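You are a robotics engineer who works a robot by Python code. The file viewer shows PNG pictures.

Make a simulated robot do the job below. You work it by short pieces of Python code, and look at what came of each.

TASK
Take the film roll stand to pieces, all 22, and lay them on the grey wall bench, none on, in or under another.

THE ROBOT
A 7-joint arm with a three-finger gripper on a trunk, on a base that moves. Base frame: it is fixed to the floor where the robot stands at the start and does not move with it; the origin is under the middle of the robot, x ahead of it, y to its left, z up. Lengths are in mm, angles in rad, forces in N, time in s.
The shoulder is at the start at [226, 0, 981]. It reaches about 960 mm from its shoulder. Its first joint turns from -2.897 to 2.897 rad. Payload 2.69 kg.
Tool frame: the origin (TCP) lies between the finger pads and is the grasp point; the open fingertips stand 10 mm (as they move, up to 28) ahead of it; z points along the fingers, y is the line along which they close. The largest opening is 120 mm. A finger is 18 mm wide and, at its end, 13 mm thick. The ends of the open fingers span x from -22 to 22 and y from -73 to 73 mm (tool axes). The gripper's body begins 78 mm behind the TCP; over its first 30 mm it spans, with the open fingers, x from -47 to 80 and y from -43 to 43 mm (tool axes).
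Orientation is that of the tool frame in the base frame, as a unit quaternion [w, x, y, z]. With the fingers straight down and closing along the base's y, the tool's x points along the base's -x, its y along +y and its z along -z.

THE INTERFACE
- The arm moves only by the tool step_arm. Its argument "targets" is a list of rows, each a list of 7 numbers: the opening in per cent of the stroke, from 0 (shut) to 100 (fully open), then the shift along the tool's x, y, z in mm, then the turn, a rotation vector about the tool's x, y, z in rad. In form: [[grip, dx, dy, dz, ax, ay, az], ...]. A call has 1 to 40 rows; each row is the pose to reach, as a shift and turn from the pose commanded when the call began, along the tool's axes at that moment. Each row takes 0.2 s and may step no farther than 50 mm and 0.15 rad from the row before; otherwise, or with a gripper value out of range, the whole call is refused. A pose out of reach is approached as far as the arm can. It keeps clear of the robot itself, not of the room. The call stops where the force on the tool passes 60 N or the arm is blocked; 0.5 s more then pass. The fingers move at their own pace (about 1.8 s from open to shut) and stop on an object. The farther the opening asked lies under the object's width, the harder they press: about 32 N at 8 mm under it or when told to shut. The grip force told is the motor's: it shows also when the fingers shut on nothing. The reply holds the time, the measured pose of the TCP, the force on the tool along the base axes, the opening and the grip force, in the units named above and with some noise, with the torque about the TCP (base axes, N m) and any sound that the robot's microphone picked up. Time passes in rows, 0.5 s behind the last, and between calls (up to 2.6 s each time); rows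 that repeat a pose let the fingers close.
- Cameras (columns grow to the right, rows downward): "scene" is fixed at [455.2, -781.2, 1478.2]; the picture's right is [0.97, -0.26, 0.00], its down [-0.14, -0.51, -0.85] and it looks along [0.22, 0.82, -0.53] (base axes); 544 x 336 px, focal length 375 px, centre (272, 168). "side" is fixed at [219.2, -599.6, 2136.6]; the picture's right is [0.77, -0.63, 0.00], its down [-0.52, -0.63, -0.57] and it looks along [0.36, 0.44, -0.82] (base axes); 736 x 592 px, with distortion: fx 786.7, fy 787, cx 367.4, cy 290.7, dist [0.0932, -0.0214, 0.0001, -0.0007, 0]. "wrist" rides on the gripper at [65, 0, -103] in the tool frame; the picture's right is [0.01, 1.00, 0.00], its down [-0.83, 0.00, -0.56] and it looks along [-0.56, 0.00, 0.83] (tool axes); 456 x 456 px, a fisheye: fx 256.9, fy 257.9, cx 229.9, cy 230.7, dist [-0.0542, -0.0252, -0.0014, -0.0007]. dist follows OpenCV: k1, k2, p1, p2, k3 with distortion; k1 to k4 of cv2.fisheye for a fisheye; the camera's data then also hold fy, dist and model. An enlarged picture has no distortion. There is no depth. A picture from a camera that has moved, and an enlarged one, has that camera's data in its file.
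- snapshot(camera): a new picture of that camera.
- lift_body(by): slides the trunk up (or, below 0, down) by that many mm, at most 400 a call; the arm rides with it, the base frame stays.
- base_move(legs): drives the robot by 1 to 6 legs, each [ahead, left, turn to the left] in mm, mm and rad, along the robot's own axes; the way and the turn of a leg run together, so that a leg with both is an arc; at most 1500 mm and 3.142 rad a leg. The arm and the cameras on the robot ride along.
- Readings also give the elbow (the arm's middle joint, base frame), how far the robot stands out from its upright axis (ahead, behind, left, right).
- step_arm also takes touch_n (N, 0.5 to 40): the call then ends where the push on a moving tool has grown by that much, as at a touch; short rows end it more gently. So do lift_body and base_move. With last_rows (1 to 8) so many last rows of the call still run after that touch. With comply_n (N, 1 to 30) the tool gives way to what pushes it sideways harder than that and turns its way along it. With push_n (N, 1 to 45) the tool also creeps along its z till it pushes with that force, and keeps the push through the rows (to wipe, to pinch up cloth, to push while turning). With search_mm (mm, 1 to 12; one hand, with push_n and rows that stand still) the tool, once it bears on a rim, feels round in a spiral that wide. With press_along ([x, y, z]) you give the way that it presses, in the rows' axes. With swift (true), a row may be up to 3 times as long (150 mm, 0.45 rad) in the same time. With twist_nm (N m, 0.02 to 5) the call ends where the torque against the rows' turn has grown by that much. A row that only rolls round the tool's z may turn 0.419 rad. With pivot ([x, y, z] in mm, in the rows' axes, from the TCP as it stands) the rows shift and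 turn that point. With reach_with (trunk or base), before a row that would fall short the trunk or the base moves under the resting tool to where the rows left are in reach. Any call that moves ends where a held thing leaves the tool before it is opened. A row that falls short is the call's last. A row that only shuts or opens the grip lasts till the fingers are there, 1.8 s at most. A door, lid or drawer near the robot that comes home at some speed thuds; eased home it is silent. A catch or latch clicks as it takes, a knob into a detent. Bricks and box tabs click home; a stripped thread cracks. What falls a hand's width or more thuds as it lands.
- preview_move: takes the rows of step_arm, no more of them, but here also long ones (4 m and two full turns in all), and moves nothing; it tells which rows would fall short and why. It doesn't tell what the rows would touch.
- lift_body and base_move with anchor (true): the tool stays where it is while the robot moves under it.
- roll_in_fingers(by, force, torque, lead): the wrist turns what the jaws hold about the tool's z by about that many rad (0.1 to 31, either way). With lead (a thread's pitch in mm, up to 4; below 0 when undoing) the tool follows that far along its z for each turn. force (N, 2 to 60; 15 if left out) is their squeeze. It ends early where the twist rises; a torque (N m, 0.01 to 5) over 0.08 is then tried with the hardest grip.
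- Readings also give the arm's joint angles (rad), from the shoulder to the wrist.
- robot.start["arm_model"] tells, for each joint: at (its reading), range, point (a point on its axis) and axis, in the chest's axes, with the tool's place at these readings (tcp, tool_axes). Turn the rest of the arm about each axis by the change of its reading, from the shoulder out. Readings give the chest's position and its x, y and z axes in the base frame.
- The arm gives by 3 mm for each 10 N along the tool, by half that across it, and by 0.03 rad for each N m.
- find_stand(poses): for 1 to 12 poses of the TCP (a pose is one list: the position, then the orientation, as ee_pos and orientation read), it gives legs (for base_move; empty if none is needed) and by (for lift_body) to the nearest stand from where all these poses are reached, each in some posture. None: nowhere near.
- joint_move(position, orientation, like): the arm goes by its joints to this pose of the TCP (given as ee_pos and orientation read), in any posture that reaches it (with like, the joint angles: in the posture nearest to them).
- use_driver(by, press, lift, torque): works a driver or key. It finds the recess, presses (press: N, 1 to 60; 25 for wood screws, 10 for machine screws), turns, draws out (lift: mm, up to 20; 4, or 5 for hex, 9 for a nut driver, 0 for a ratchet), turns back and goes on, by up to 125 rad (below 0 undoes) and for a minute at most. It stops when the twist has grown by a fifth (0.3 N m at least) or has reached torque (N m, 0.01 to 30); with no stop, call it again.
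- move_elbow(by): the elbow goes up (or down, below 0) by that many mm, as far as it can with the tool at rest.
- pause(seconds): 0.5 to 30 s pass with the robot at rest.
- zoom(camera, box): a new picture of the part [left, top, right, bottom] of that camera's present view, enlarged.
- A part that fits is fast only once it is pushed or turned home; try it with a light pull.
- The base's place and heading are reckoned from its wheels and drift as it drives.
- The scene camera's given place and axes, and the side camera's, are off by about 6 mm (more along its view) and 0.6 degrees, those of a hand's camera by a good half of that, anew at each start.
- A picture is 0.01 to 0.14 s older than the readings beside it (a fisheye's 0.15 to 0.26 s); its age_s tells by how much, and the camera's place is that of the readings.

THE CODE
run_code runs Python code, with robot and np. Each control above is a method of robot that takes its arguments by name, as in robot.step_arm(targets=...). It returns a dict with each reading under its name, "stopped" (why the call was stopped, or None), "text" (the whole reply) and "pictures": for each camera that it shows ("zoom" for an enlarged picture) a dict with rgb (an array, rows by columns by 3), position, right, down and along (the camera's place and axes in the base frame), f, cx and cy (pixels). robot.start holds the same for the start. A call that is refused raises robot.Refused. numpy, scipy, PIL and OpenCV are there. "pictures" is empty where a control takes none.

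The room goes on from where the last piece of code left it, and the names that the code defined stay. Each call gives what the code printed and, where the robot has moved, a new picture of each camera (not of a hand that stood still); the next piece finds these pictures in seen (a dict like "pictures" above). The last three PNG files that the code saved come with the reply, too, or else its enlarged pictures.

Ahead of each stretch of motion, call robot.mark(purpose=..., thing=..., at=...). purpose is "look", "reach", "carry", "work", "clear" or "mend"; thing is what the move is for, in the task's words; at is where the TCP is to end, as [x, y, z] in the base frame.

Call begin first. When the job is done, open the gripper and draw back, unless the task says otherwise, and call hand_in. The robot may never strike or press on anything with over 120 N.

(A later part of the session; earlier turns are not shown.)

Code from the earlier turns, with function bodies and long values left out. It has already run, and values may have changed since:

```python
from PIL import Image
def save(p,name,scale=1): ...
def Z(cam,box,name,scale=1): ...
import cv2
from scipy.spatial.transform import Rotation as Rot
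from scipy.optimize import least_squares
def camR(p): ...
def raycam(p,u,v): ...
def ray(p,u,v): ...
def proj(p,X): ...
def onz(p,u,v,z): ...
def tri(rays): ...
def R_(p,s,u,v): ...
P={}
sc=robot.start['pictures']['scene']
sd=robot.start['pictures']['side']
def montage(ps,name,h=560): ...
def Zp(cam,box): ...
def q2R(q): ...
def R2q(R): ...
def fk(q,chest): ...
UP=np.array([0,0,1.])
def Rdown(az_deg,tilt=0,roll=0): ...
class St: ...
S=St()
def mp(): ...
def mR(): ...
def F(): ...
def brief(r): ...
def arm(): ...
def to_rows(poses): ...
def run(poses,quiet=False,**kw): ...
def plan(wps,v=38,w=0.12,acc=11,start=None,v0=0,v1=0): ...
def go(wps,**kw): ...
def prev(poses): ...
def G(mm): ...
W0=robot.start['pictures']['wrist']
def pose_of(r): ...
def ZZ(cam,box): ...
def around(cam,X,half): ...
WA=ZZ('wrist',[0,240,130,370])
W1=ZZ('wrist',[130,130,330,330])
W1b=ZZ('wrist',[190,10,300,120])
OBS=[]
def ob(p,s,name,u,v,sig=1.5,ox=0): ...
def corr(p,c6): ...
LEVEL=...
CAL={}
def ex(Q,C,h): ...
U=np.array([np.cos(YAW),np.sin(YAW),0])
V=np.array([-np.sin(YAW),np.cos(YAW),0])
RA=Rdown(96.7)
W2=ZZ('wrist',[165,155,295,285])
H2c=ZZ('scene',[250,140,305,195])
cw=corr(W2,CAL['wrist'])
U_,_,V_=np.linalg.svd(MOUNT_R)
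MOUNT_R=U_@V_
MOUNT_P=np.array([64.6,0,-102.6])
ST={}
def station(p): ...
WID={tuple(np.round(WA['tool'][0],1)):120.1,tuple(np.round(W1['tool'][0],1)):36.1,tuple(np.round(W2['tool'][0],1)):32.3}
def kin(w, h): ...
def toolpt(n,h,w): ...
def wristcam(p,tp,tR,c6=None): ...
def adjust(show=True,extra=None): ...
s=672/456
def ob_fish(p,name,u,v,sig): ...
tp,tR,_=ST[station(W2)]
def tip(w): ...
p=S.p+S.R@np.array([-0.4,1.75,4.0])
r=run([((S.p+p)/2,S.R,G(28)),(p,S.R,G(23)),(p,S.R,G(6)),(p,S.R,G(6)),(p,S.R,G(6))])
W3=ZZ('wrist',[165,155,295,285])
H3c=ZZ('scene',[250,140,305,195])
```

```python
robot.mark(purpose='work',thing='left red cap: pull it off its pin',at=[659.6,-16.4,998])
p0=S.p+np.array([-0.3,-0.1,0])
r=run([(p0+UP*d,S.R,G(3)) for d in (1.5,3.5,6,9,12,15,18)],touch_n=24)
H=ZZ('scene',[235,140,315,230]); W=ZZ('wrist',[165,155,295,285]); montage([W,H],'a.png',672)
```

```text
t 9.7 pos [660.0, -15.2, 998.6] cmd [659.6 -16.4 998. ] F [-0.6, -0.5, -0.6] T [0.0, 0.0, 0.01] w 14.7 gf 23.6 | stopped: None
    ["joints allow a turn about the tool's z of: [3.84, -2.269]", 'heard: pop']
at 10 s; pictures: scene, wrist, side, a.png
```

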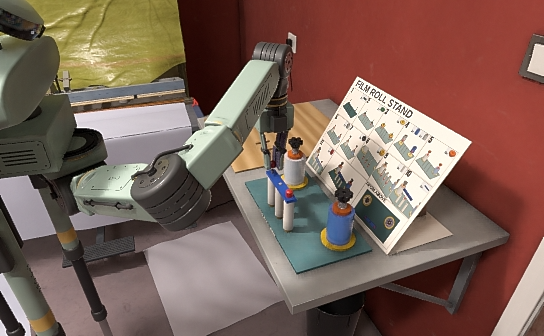

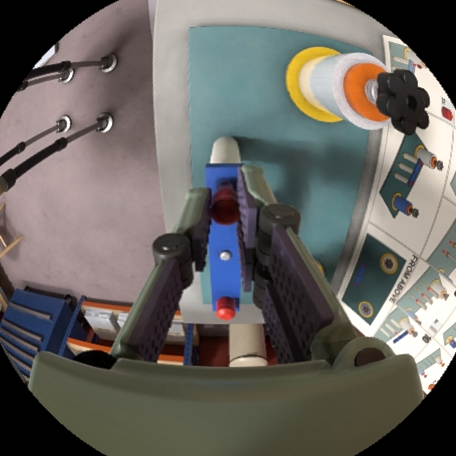

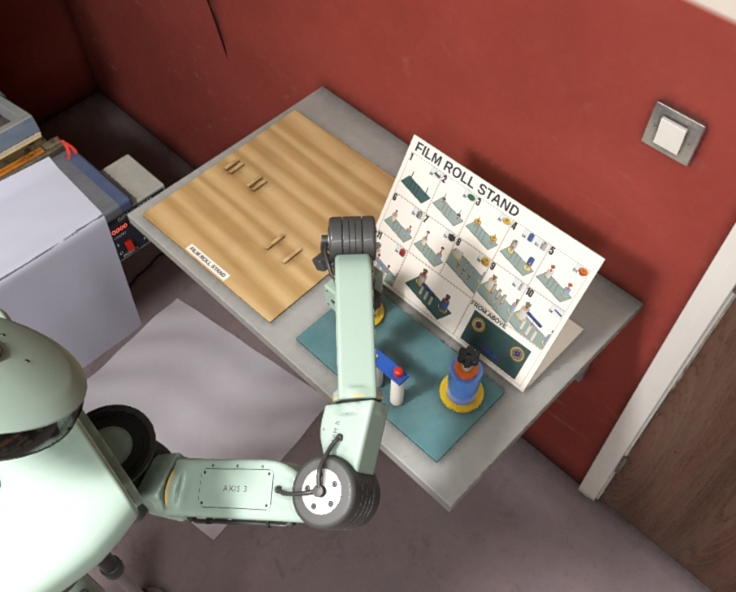

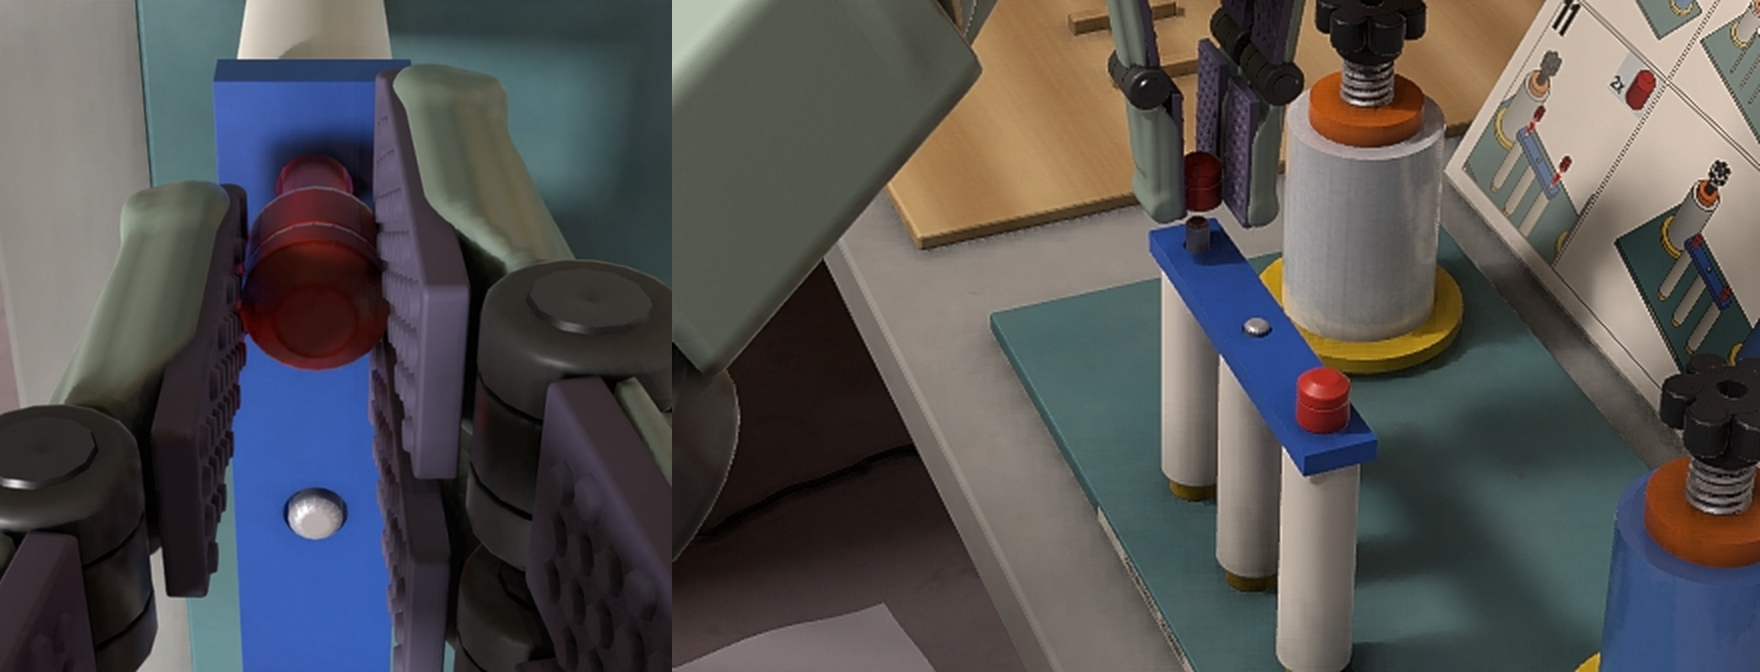

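```python
O=np.array([P['plate_nr'][0],P['plate_nr'][1],0])
def uv(X): d=np.array(X)-O; return np.array([d@U,d@V,d[2]])
def XY(u,v,z): return O+u*U+v*V+z*UP
for k in ('bench_nr','bench_fr','bench_fl','plate_nl','plate_fr','board_nr','board_nl','board_fl','sheet_bl','sheet_br','capL','pinM','capR','knobL','knobR'): print(k,uv(P[k]))
def fixed(p,cam): return corr(p,CAL[cam])
print('sheet top',uv(tri([ray(fixed(sd,'side'),415,135),ray(fixed(sc,'scene'),358,76)])[0]),uv(tri([ray(fixed(sd,'side'),604,261),ray(fixed(sc,'scene'),472,141)])[0]))
def ortho(p,z,name,ur=(-70,570),vr=(-90,880),k=1.6,marks=()):
    q=fixed(p,p['cam']); vs=np.arange(vr[1],vr[0],-1/k); us=np.arange(ur[1],ur[0],-1/k); VV,UU=np.meshgrid(vs,us)
    X=O+UU.reshape(-1,1)*U+VV.reshape(-1,1)*V+z*UP; px=proj(q,X)-.5
    im=cv2.remap(p['rgb'],px[:,0].reshape(UU.shape).astype('f4'),px[:,1].reshape(UU.shape).astype('f4'),cv2.INTER_CUBIC).copy()
    to=lambda u,v:(int((vr[1]-v)*k),int((ur[1]-u)*k))
    for u in range(0,ur[1],100): cv2.line(im,to(u,vr[0]),to(u,vr[1]),(255,255,255),1); cv2.putText(im,str(u),to(u+2,vr[1]-2),0,.5,(255,255,0),1)
    for v in range(0,vr[1],100): cv2.line(im,to(ur[0],v),to(ur[1],v),(255,255,255),1); cv2.putText(im,str(v),to(ur[0]+3,v-2),0,.5,(255,255,0),1)
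    sh=uv([226,0,0])
    for rad in (600,680): cv2.circle(im,to(sh[0],sh[1]),int(rad*k),(0,255,255),1)
    for n,u,v,rr in marks: cv2.circle(im,to(u,v),int(rr*k),(255,0,0),2); cv2.putText(im,n,to(u,v+rr),0,.45,(0,0,0),1)
    Image.fromarray(im).save(name)
SB=ZZ('side',[110,70,660,520]); ortho(SB,847.5,'a.png')
```

```text
bench_nr [-39.78 -66.38 836.96]
bench_fr [534.52 -66.12 837.91]
bench_fl [535.63 844.13 839.76]
plate_nl [ -0.48 357.09 848.28]
plate_fr [187.9    1.2  848.28]
board_nr [ -9.61 421.55 847.55]
board_nl [-17.15 818.39 847.53]
board_fl [429.06 825.07 847.56]
sheet_bl [209.07 394.34 846.93]
sheet_br [213.78 -21.9  842.43]
capL [ 33.37 230.07 967.01]
pinM [ 33.79 178.85 952.07]
capR [ 33.69 127.26 966.91]
knobL [127.66 302.66 988.73]
knobR [127.98  54.1  988.74]
sheet top [ 357.11  392.63 1106.48] [ 354.74  -24.48 1108.1 ]
at 10 s; pictures: a.png
```

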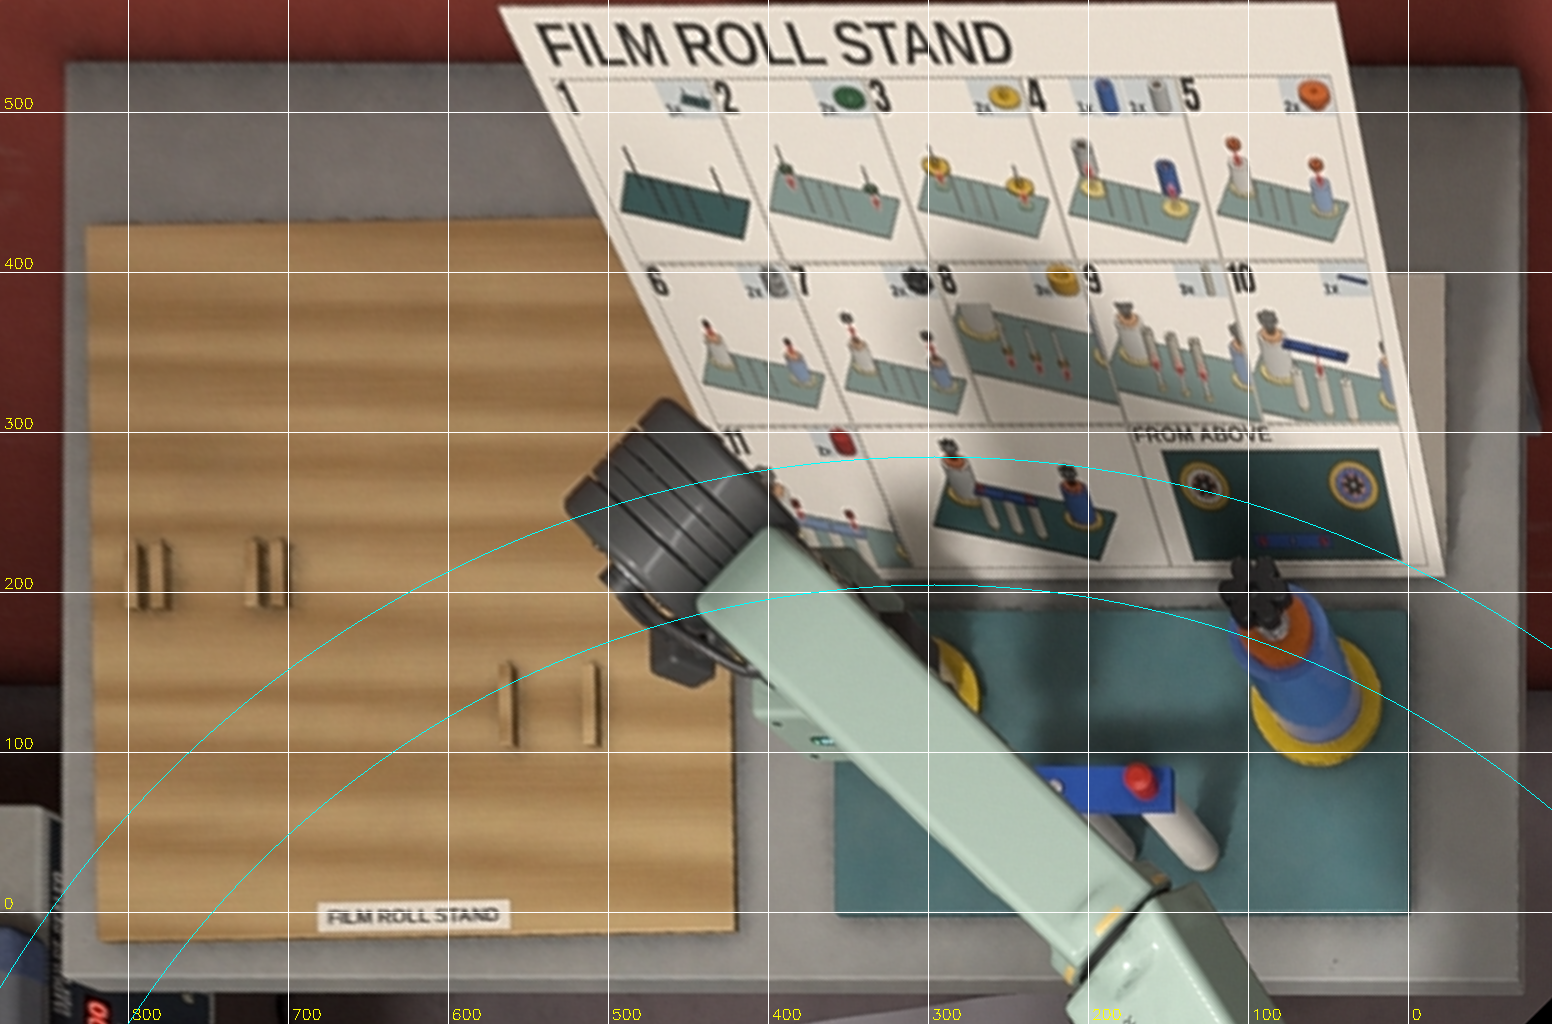

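```python
ZB=847.6
def carry(dest,ztop,R=None,above=45,zend=None,via=None,v=38,vend=12,rise=None,b=70):
    """rounded up-over-down path to dest"""
    R=S.R if R is None else R; dest=np.array(dest,float); w=[]
    if rise is not None: w.append(dict(p=[S.p[0],S.p[1],rise[0]],b=rise[1],v=rise[2] if len(rise)>2 else 25))
    for q in (via or []): w.append(q)
    w.append(dict(p=[dest[0],dest[1],ztop],R=R,b=b))
    w.append(dict(p=dest,v=28))
    return w
d=XY(72,520,876.5)
robot.mark(purpose='carry',thing='left red cap, to the bench',at=d.tolist())
r=go([dict(p=XY(40,330,1015),b=80),dict(p=XY(72,520,975),b=75),dict(p=d+UP*6,v=26)],acc=9); arm()
r=run([(d+UP*z,S.R,S.g) for z in (4.5,3,2,1,0,-1,-2,-3,-4)],touch_n=2.0)
W=ZZ('wrist',[165,155,295,285]); H=ZZ('scene',around('scene',d,22)); montage([W,H],'a.png',672)
```

```text
t 13.1 pos [663.5, 278.2, 881.8] cmd [664.2 277.1 882.5] F [-0.3, -0.1, 0.3] T [0.01, -0.03, -0.01] w 14.7 gf 23.7 | stopped: None
    ["joints allow a turn about the tool's z of: [3.316, -2.618]"]
q [0.309, 1.904, -1.52, 1.672, -1.236, 1.581, -0.316] elbow [556.7, -70.4, 1100.3] chest [125.7, 0.7, 981.2] dR [-0.17  0.15 -0.11]
t 15.3 pos [664.1, 278.9, 875.5] cmd [664.1 278.9 875.5] F [-0.6, 0.3, 0.2] T [0.0, 0.0, -0.01] w 14.7 gf 23.4 | stopped: stopped in row 9: the force on the tool changed by as much as was asked; the commanded pose now lies on the row's line, as far along as the tool got
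    ["joints allow a turn about the tool's z of: [3.316, -2.618]", "stopped in row 9: the force on the tool changed by as much as was asked; the commanded pose now lies on the row's line, as far along as the tool got"]
at 15 s; pictures: scene, wrist, side, a.png
```

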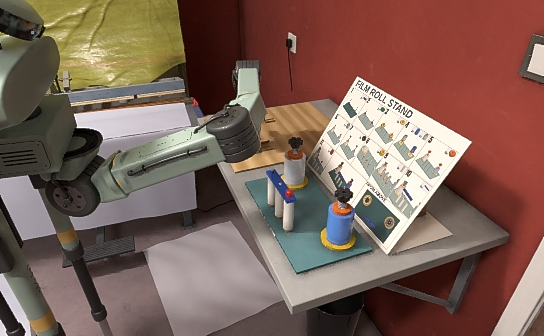

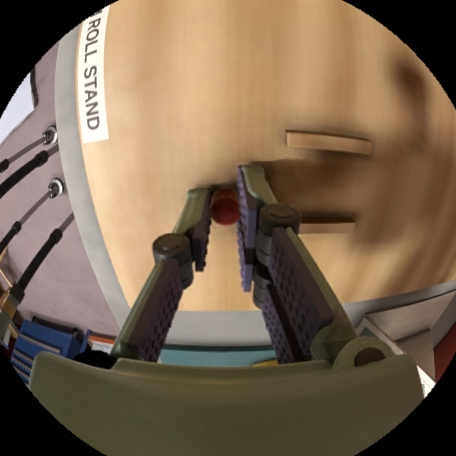

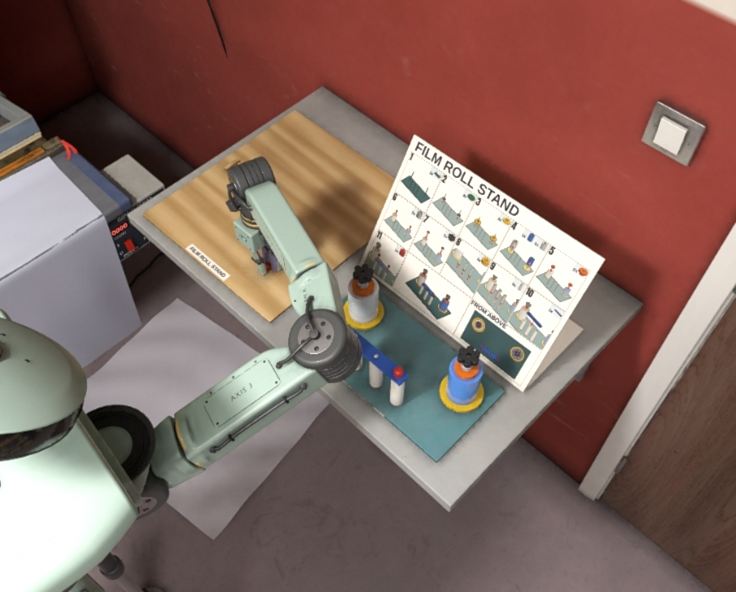

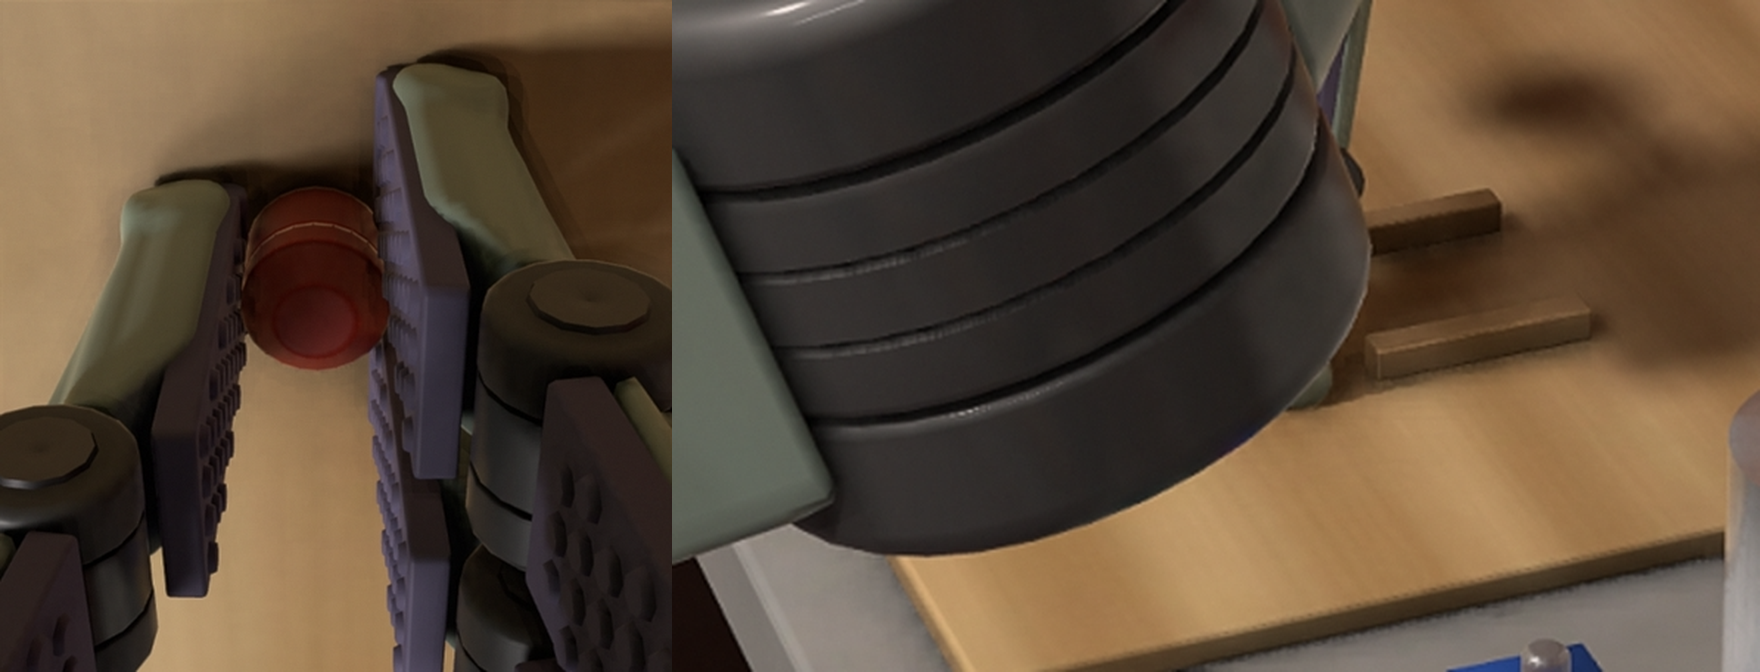

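```python
S.p=np.array([d[0],d[1],875.5]); S.R=RA
import re
def run(poses,quiet=False,**kw):
    p0,R0,g0=S.p.copy(),S.R,S.g
    r=robot.step_arm(targets=to_rows(poses),**kw); S.r=r
    if kw.get('comply_n') or kw.get('push_n'): S.p=mp(); S.R=mR(); S.g=poses[-1][2]
    elif r['stopped']:
        m=re.search(r'row (\d+)',r['stopped']); k=int(m.group(1)) if m else len(poses)
        L=[(p0,R0,g0)]+list(poses); best=None
        for i in range(min(k,len(poses))):
            a,b=np.array(L[i][0]),np.array(L[i+1][0]); t=np.clip((mp()-a)@(b-a)/max((b-a)@(b-a),1e-9),0,1); e=np.linalg.norm(a+t*(b-a)-mp())
            if best is None or e<=best[0]+1e-6: best=(e,a+t*(b-a),L[i][1]@Rot.from_rotvec(t*Rot.from_matrix(L[i][1].T@L[i+1][1]).as_rotvec()).as_matrix())
        if "row's line" in r['stopped'] and best[0]<4: S.p,S.R=best[1],best[2]
        else: S.p,S.R=mp(),mR()
        S.g=poses[min(k,len(poses))-1][2]
    else: S.p,S.R,S.g=np.array(poses[-1][0],float),poses[-1][1],poses[-1][2]
    S.log.append({k:v for k,v in r.items() if k!='pictures'}); S.log[-1]['cmd']=S.p.copy()
    if not quiet: brief(r)
    return r
def brief(r):
    print('t',r['clock'],'pos',r['ee_pos'],'cmd',np.round(S.p,1),'F',r['wrist_force'],'T',r['torque'],'w',r['gripper_width'],'gf',r['gripper_force'],'elbow',r['elbow'],'| stopped:',(r['stopped'] or '')[:90])
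    known=('clock','ee_pos','orientation','wrist_force','torque','gripper_width','gripper_force','joint angles','elbow','trunk travel','robot x','stands out','chest ','joints allow','stopped in')
    ex=[l for l in r['text'].split('\n') if not l.startswith(known)]
    if ex: print('   ',ex)
OFF=np.array([-0.1,-1.0,0.2])   # commanded minus true
def release(w,up,thing):
    robot.mark(purpose='clear',thing=thing,at=(S.p+UP*up).tolist())
    return run([(S.p,S.R,G(w))]+plan([dict(p=S.p+UP*up,v=26)],start=(S.p,S.R,G(w)),v1=26,acc=9))
robot.mark(purpose='clear',thing='left red cap',at=S.p.tolist())
run([(S.p,S.R,G(28))])
c=P['capR']+OFF; c[2]=980
robot.mark(purpose='reach',thing='right red cap',at=c.tolist())
r=go([dict(p=S.p+UP*95,b=70,v=30),dict(p=XY(36,310,1025),b=70,g=G(30)),dict(p=c+UP*45,b=32),dict(p=c,v=14)],acc=9)
W4=ZZ('wrist',[165,155,295,285]); H=ZZ('side',around('side',d,40)); montage([W4,H],'a.png',672)
```

```text
t 16.1 pos [664.3, 278.4, 876.5] cmd [664.2 277.1 875.5] F [1.6, -0.5, 2.0] T [-0.04, 0.01, 0.03] w 27.4 gf 0.0 elbow [561.9, -69.9, 1098.3] | stopped: 
    ['mean force: [0.9, 0.05, 1.29]']
t 20.5 pos [671.4, -117.1, 980.1] cmd [ 671.9 -118.4  980. ] F [0.3, -0.1, 0.1] T [0.0, 0.01, -0.02] w 30.2 gf 0.1 elbow [387.5, -301.1, 1097.3] | stopped:
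at 21 s; pictures: scene, wrist, side, a.png
```

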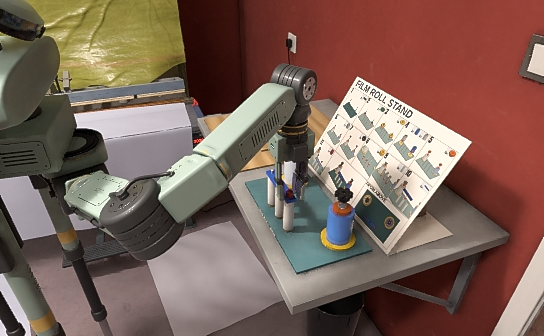

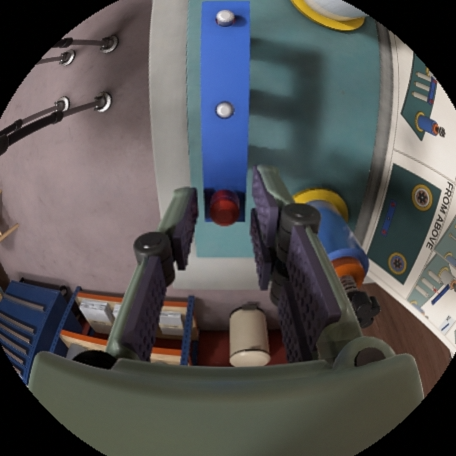

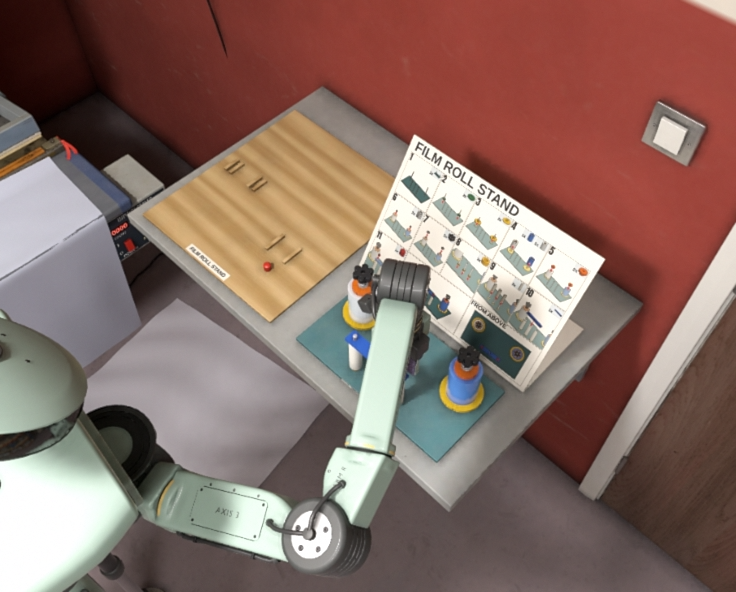

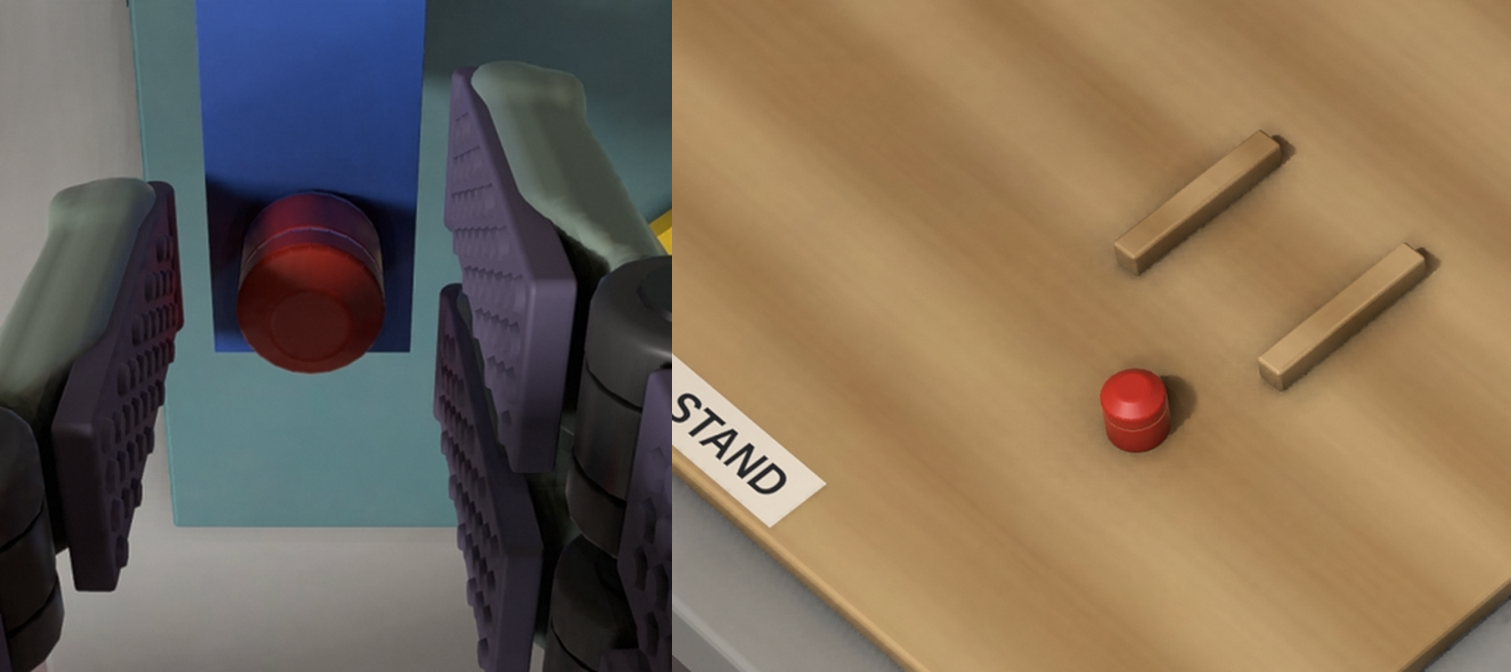

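```python
Hh=ZZ('scene',[255,110,335,210]); save(Hh,'b.png',3)
p=S.p+S.R@np.array([-0.5,-0.5,0])
r=run([(p,S.R,G(3)),(p,S.R,G(3))])
if 12<r['gripper_width']<17 and np.linalg.norm(F())<7:
    robot.mark(purpose='work',thing='right red cap: pull it off its pin',at=(p+UP*18).tolist())
    p0=p+np.r_[F()[:2]*0.12,0]
    r=run([(p0+UP*d_,S.R,G(3)) for d_ in (1.5,3.5,6,9,12,15,18)],touch_n=24)
W=ZZ('wrist',[165,155,295,285]); H=ZZ('scene',[260,170,320,235]); montage([W,H],'a.png',672)
```

```text
t 21.7 pos [672.0, -117.6, 979.5] cmd [ 671.5 -119.   980. ] F [-2.3, 0.1, 0.7] T [0.03, 0.04, -0.02] w 14.9 gf 31.3 elbow [387.7, -303.1, 1099.5] | stopped: 
t 23.5 pos [671.5, -118.2, 996.6] cmd [ 671.2 -119.   998. ] F [-0.1, -0.2, -0.3] T [0.0, 0.01, 0.01] w 14.9 gf 31.9 elbow [384.7, -295.9, 1104.3] | stopped: 
    ['heard: pop']
at 24 s; pictures: scene, wrist, side, b.png, a.png
```

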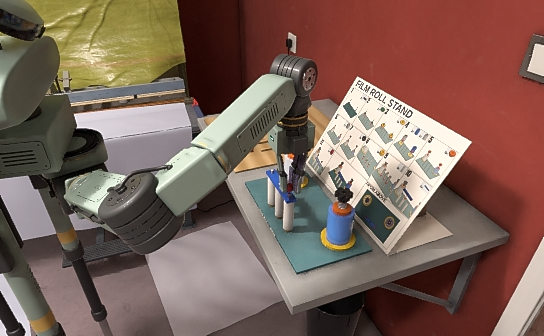

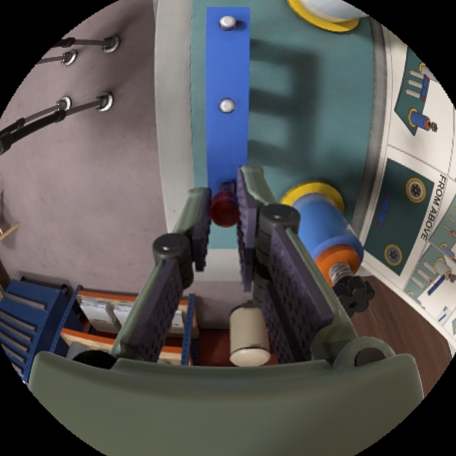

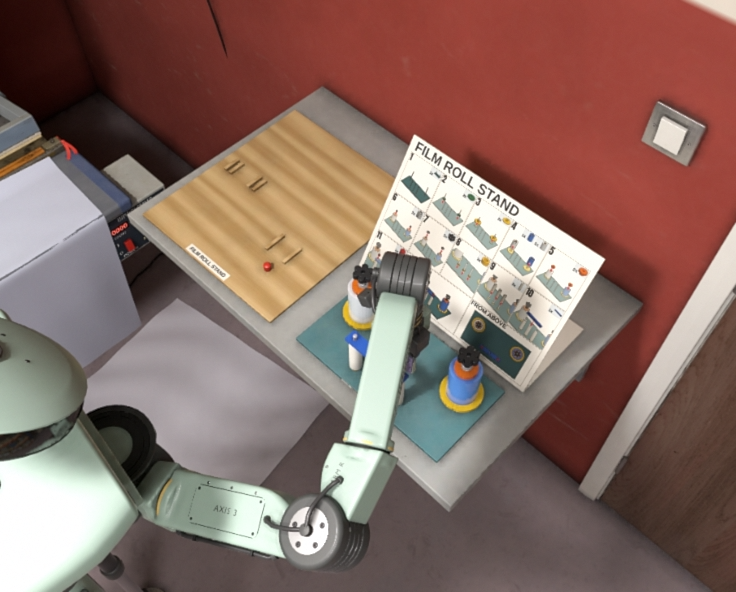

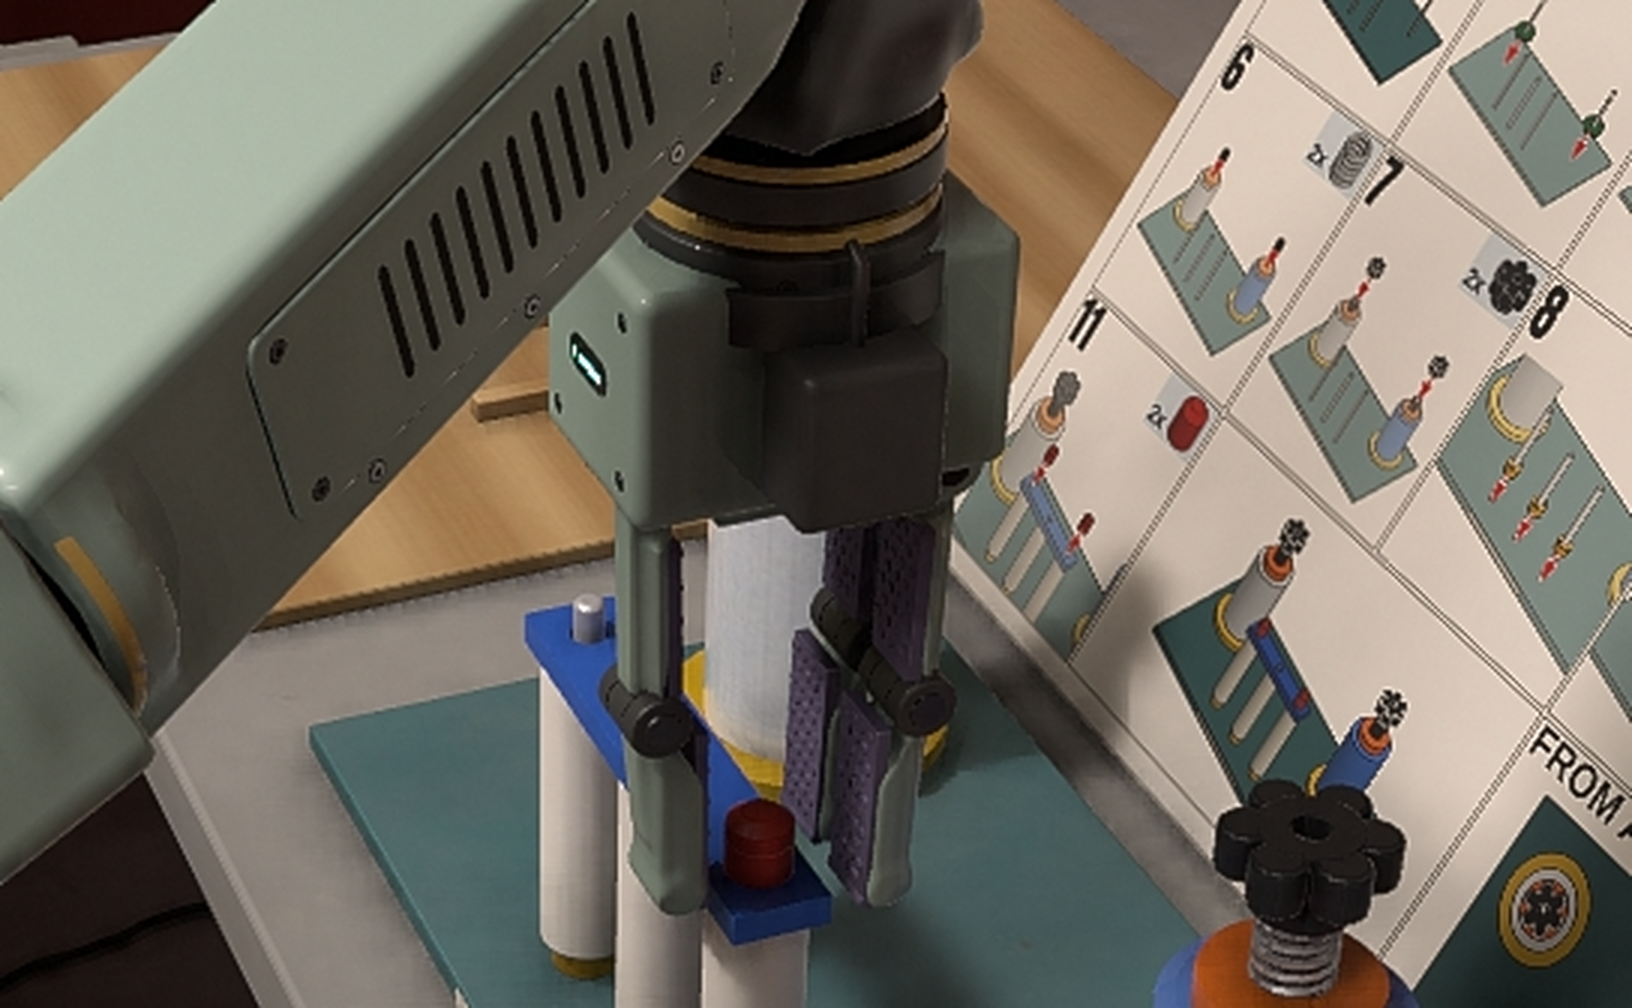

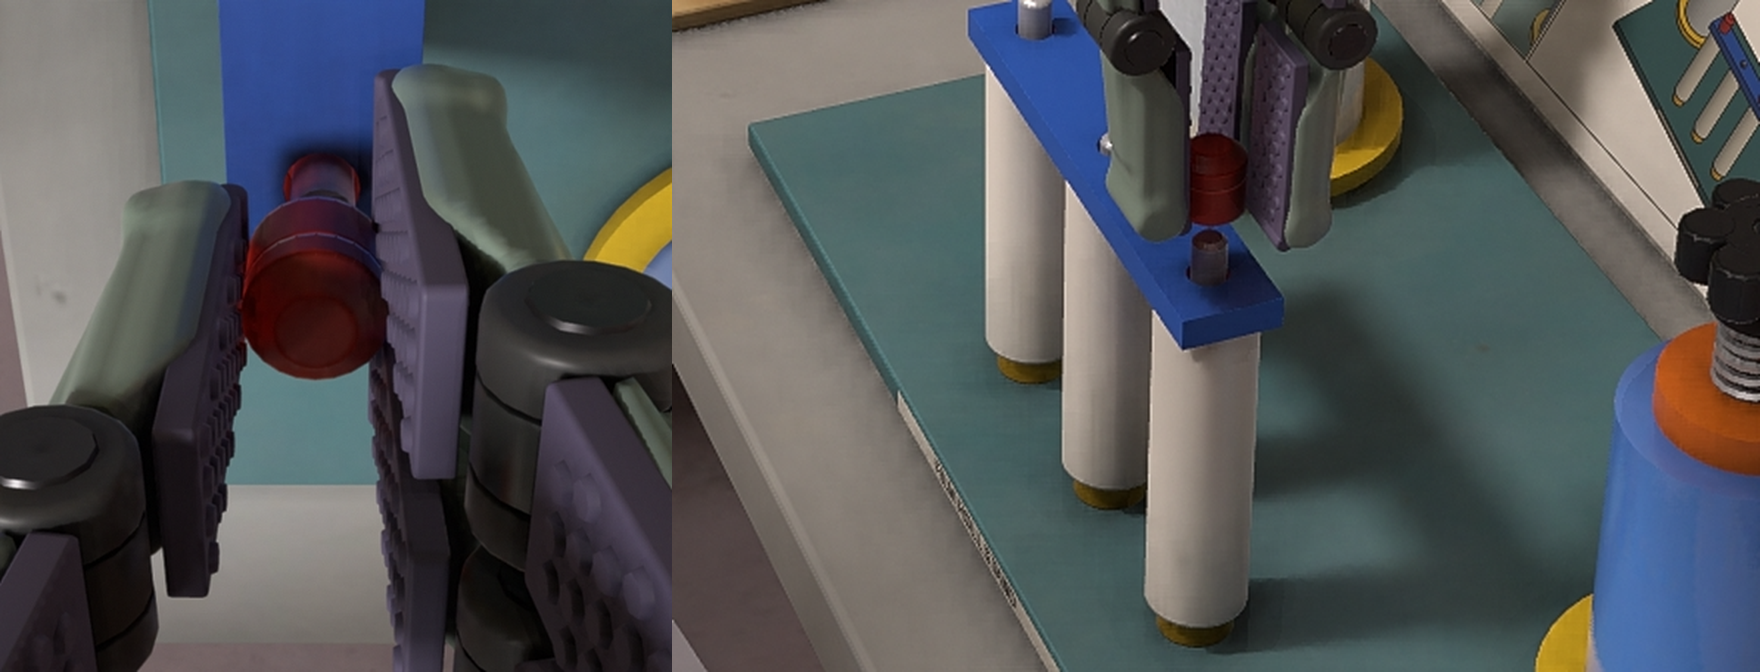

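```python
def setdown(d,over=3,under=3,n=2.0,step=1.0):
    zs=np.arange(S.p[2]-step,d[2]-under-1e-6,-step)
    r=run([(np.array([d[0],d[1],z]),S.R,S.g) for z in zs],touch_n=n); return r
d=XY(72,565,876.3)
robot.mark(purpose='carry',thing='right red cap, to the bench',at=d.tolist())
r=go([dict(p=XY(34,190,1022),b=50),dict(p=XY(42,380,1018),b=80),dict(p=XY(72,565,975),b=75),dict(p=d+UP*3,v=26)],acc=9)
r=setdown(d)
if r['stopped']:
    robot.mark(purpose='clear',thing='right red cap',at=S.p.tolist())
    run([(S.p+UP*.5,S.R,G(28))])
    c=(P['capL']+P['capR'])/2+OFF+np.array([-0.3,-0.2,0]); c[2]=972
    robot.mark(purpose='reach',thing='blue bar',at=c.tolist())
    r=go([dict(p=S.p+UP*95,b=70,v=30),dict(p=XY(36,330,1020),b=70,g=G(38)),dict(p=c+UP*48,b=32),dict(p=c,v=14)],acc=9)
W5=ZZ('wrist',[165,125,295,285]); H=ZZ('scene',[255,160,310,215]); montage([W5,H],'a.png',672)
```

```text
t 27.8 pos [658.7, 322.9, 878.9] cmd [659.  321.8 879.3] F [0.5, -0.3, -0.6] T [-0.02, -0.03, 0.01] w 14.9 gf 31.5 elbow [566.7, -26.2, 1100.6] | stopped: 
t 29.6 pos [660.6, 322.2, 875.2] cmd [659.  321.8 875.2] F [0.0, 0.3, 0.7] T [0.03, -0.01, -0.02] w 14.9 gf 31.6 elbow [565.8, -25.8, 1098.3] | stopped: stopped in row 6: the force on the tool changed by as much as was asked; the commanded pos
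t 30.4 pos [657.8, 322.9, 876.6] cmd [659.  321.8 875.7] F [-0.8, -0.2, 2.0] T [-0.06, -0.06, -0.02] w 27.8 gf 0.1 elbow [565.8, -25.8, 1098.3] | stopped: 
t 34.8 pos [666.1, -66.9, 970.0] cmd [665.4 -67.6 972. ] F [0.3, -0.3, -0.5] T [0.01, 0.0, -0.01] w 37.9 gf 0.0 elbow [398.7, -292.4, 1104.2] | stopped:
at 35 s; pictures: scene, wrist, side, a.png
```

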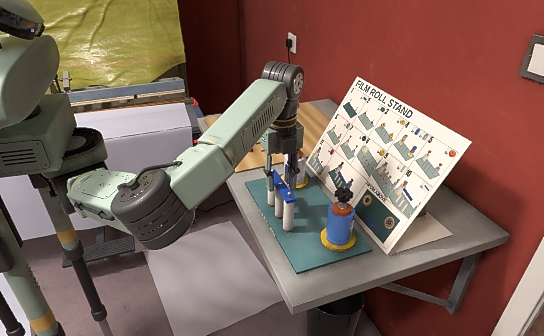

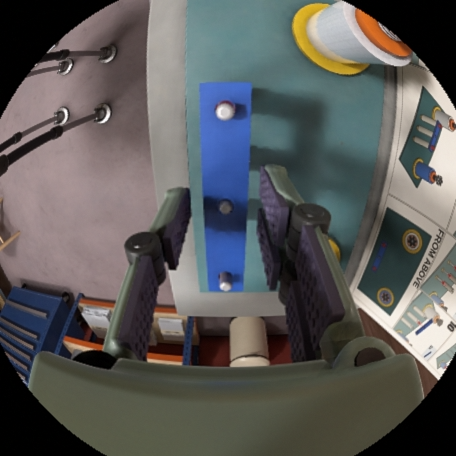

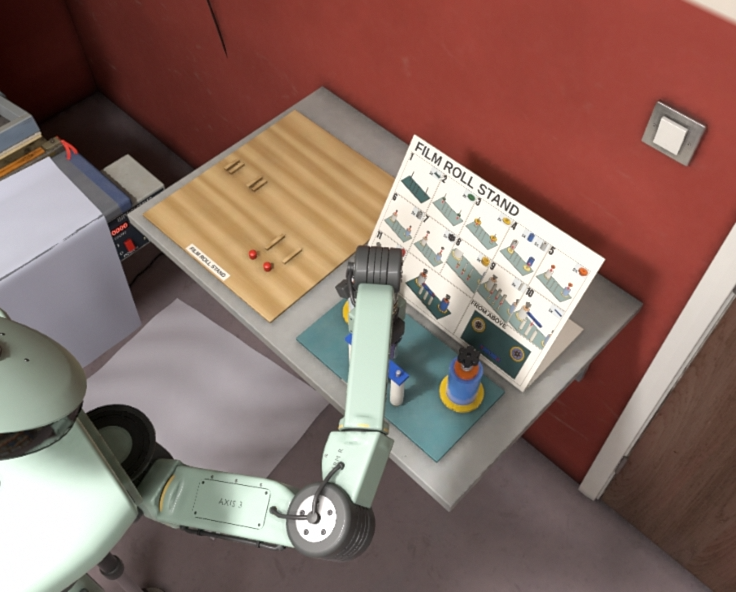

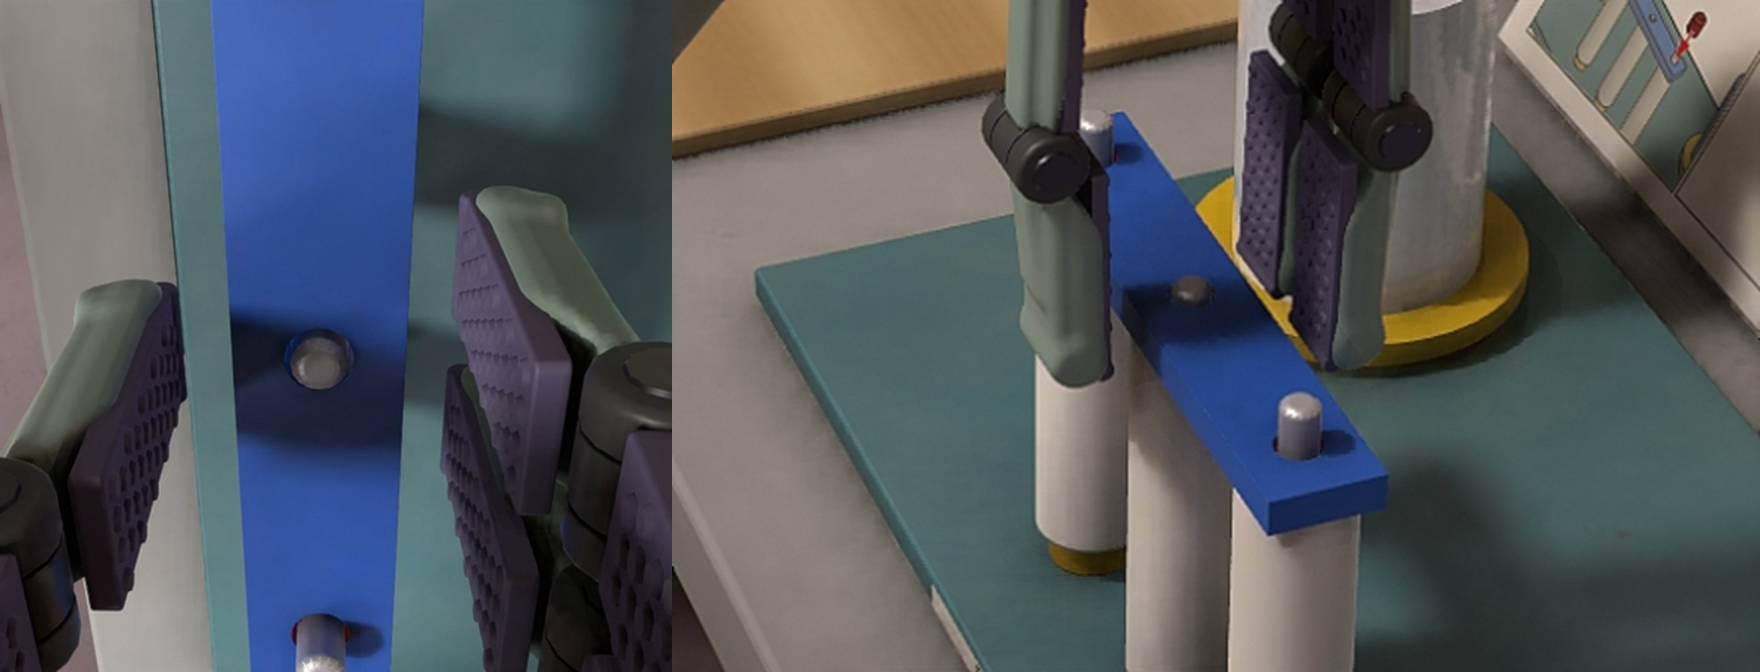

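```python
p=S.p+UP*1.5+U*0.1
r=run([(p,S.R,G(17)),(p,S.R,G(17))])
if 20<r['gripper_width']<26 and np.linalg.norm(F())<7:
    robot.mark(purpose='carry',thing='blue bar: lift it off the pins',at=(p+UP*26).tolist())
    p0=p+np.r_[F()[:2]*0.12,0]
    r=run([(p0+UP*d_,S.R,S.g) for d_ in (2,6,11,16,21,26)],touch_n=10)
W=ZZ('wrist',[165,125,295,285]); H=ZZ('scene',[255,155,315,220]); montage([W,H],'a.png',672)
```

```text
t 35.4 pos [664.7, -66.1, 973.7] cmd [665.5 -67.6 973.5] F [1.0, 1.0, 0.0] T [0.0, -0.04, -0.01] w 24.0 gf 10.3 elbow [400.7, -291.7, 1108.1] | stopped: 
t 36.9 pos [664.7, -66.9, 1000.2] cmd [665.7 -67.5 999.5] F [0.3, -0.8, -0.9] T [0.04, -0.01, 0.01] w 24.0 gf 24.9 elbow [400.6, -284.8, 1120.5] | stopped:
at 37 s; pictures: scene, wrist, side, a.png
```

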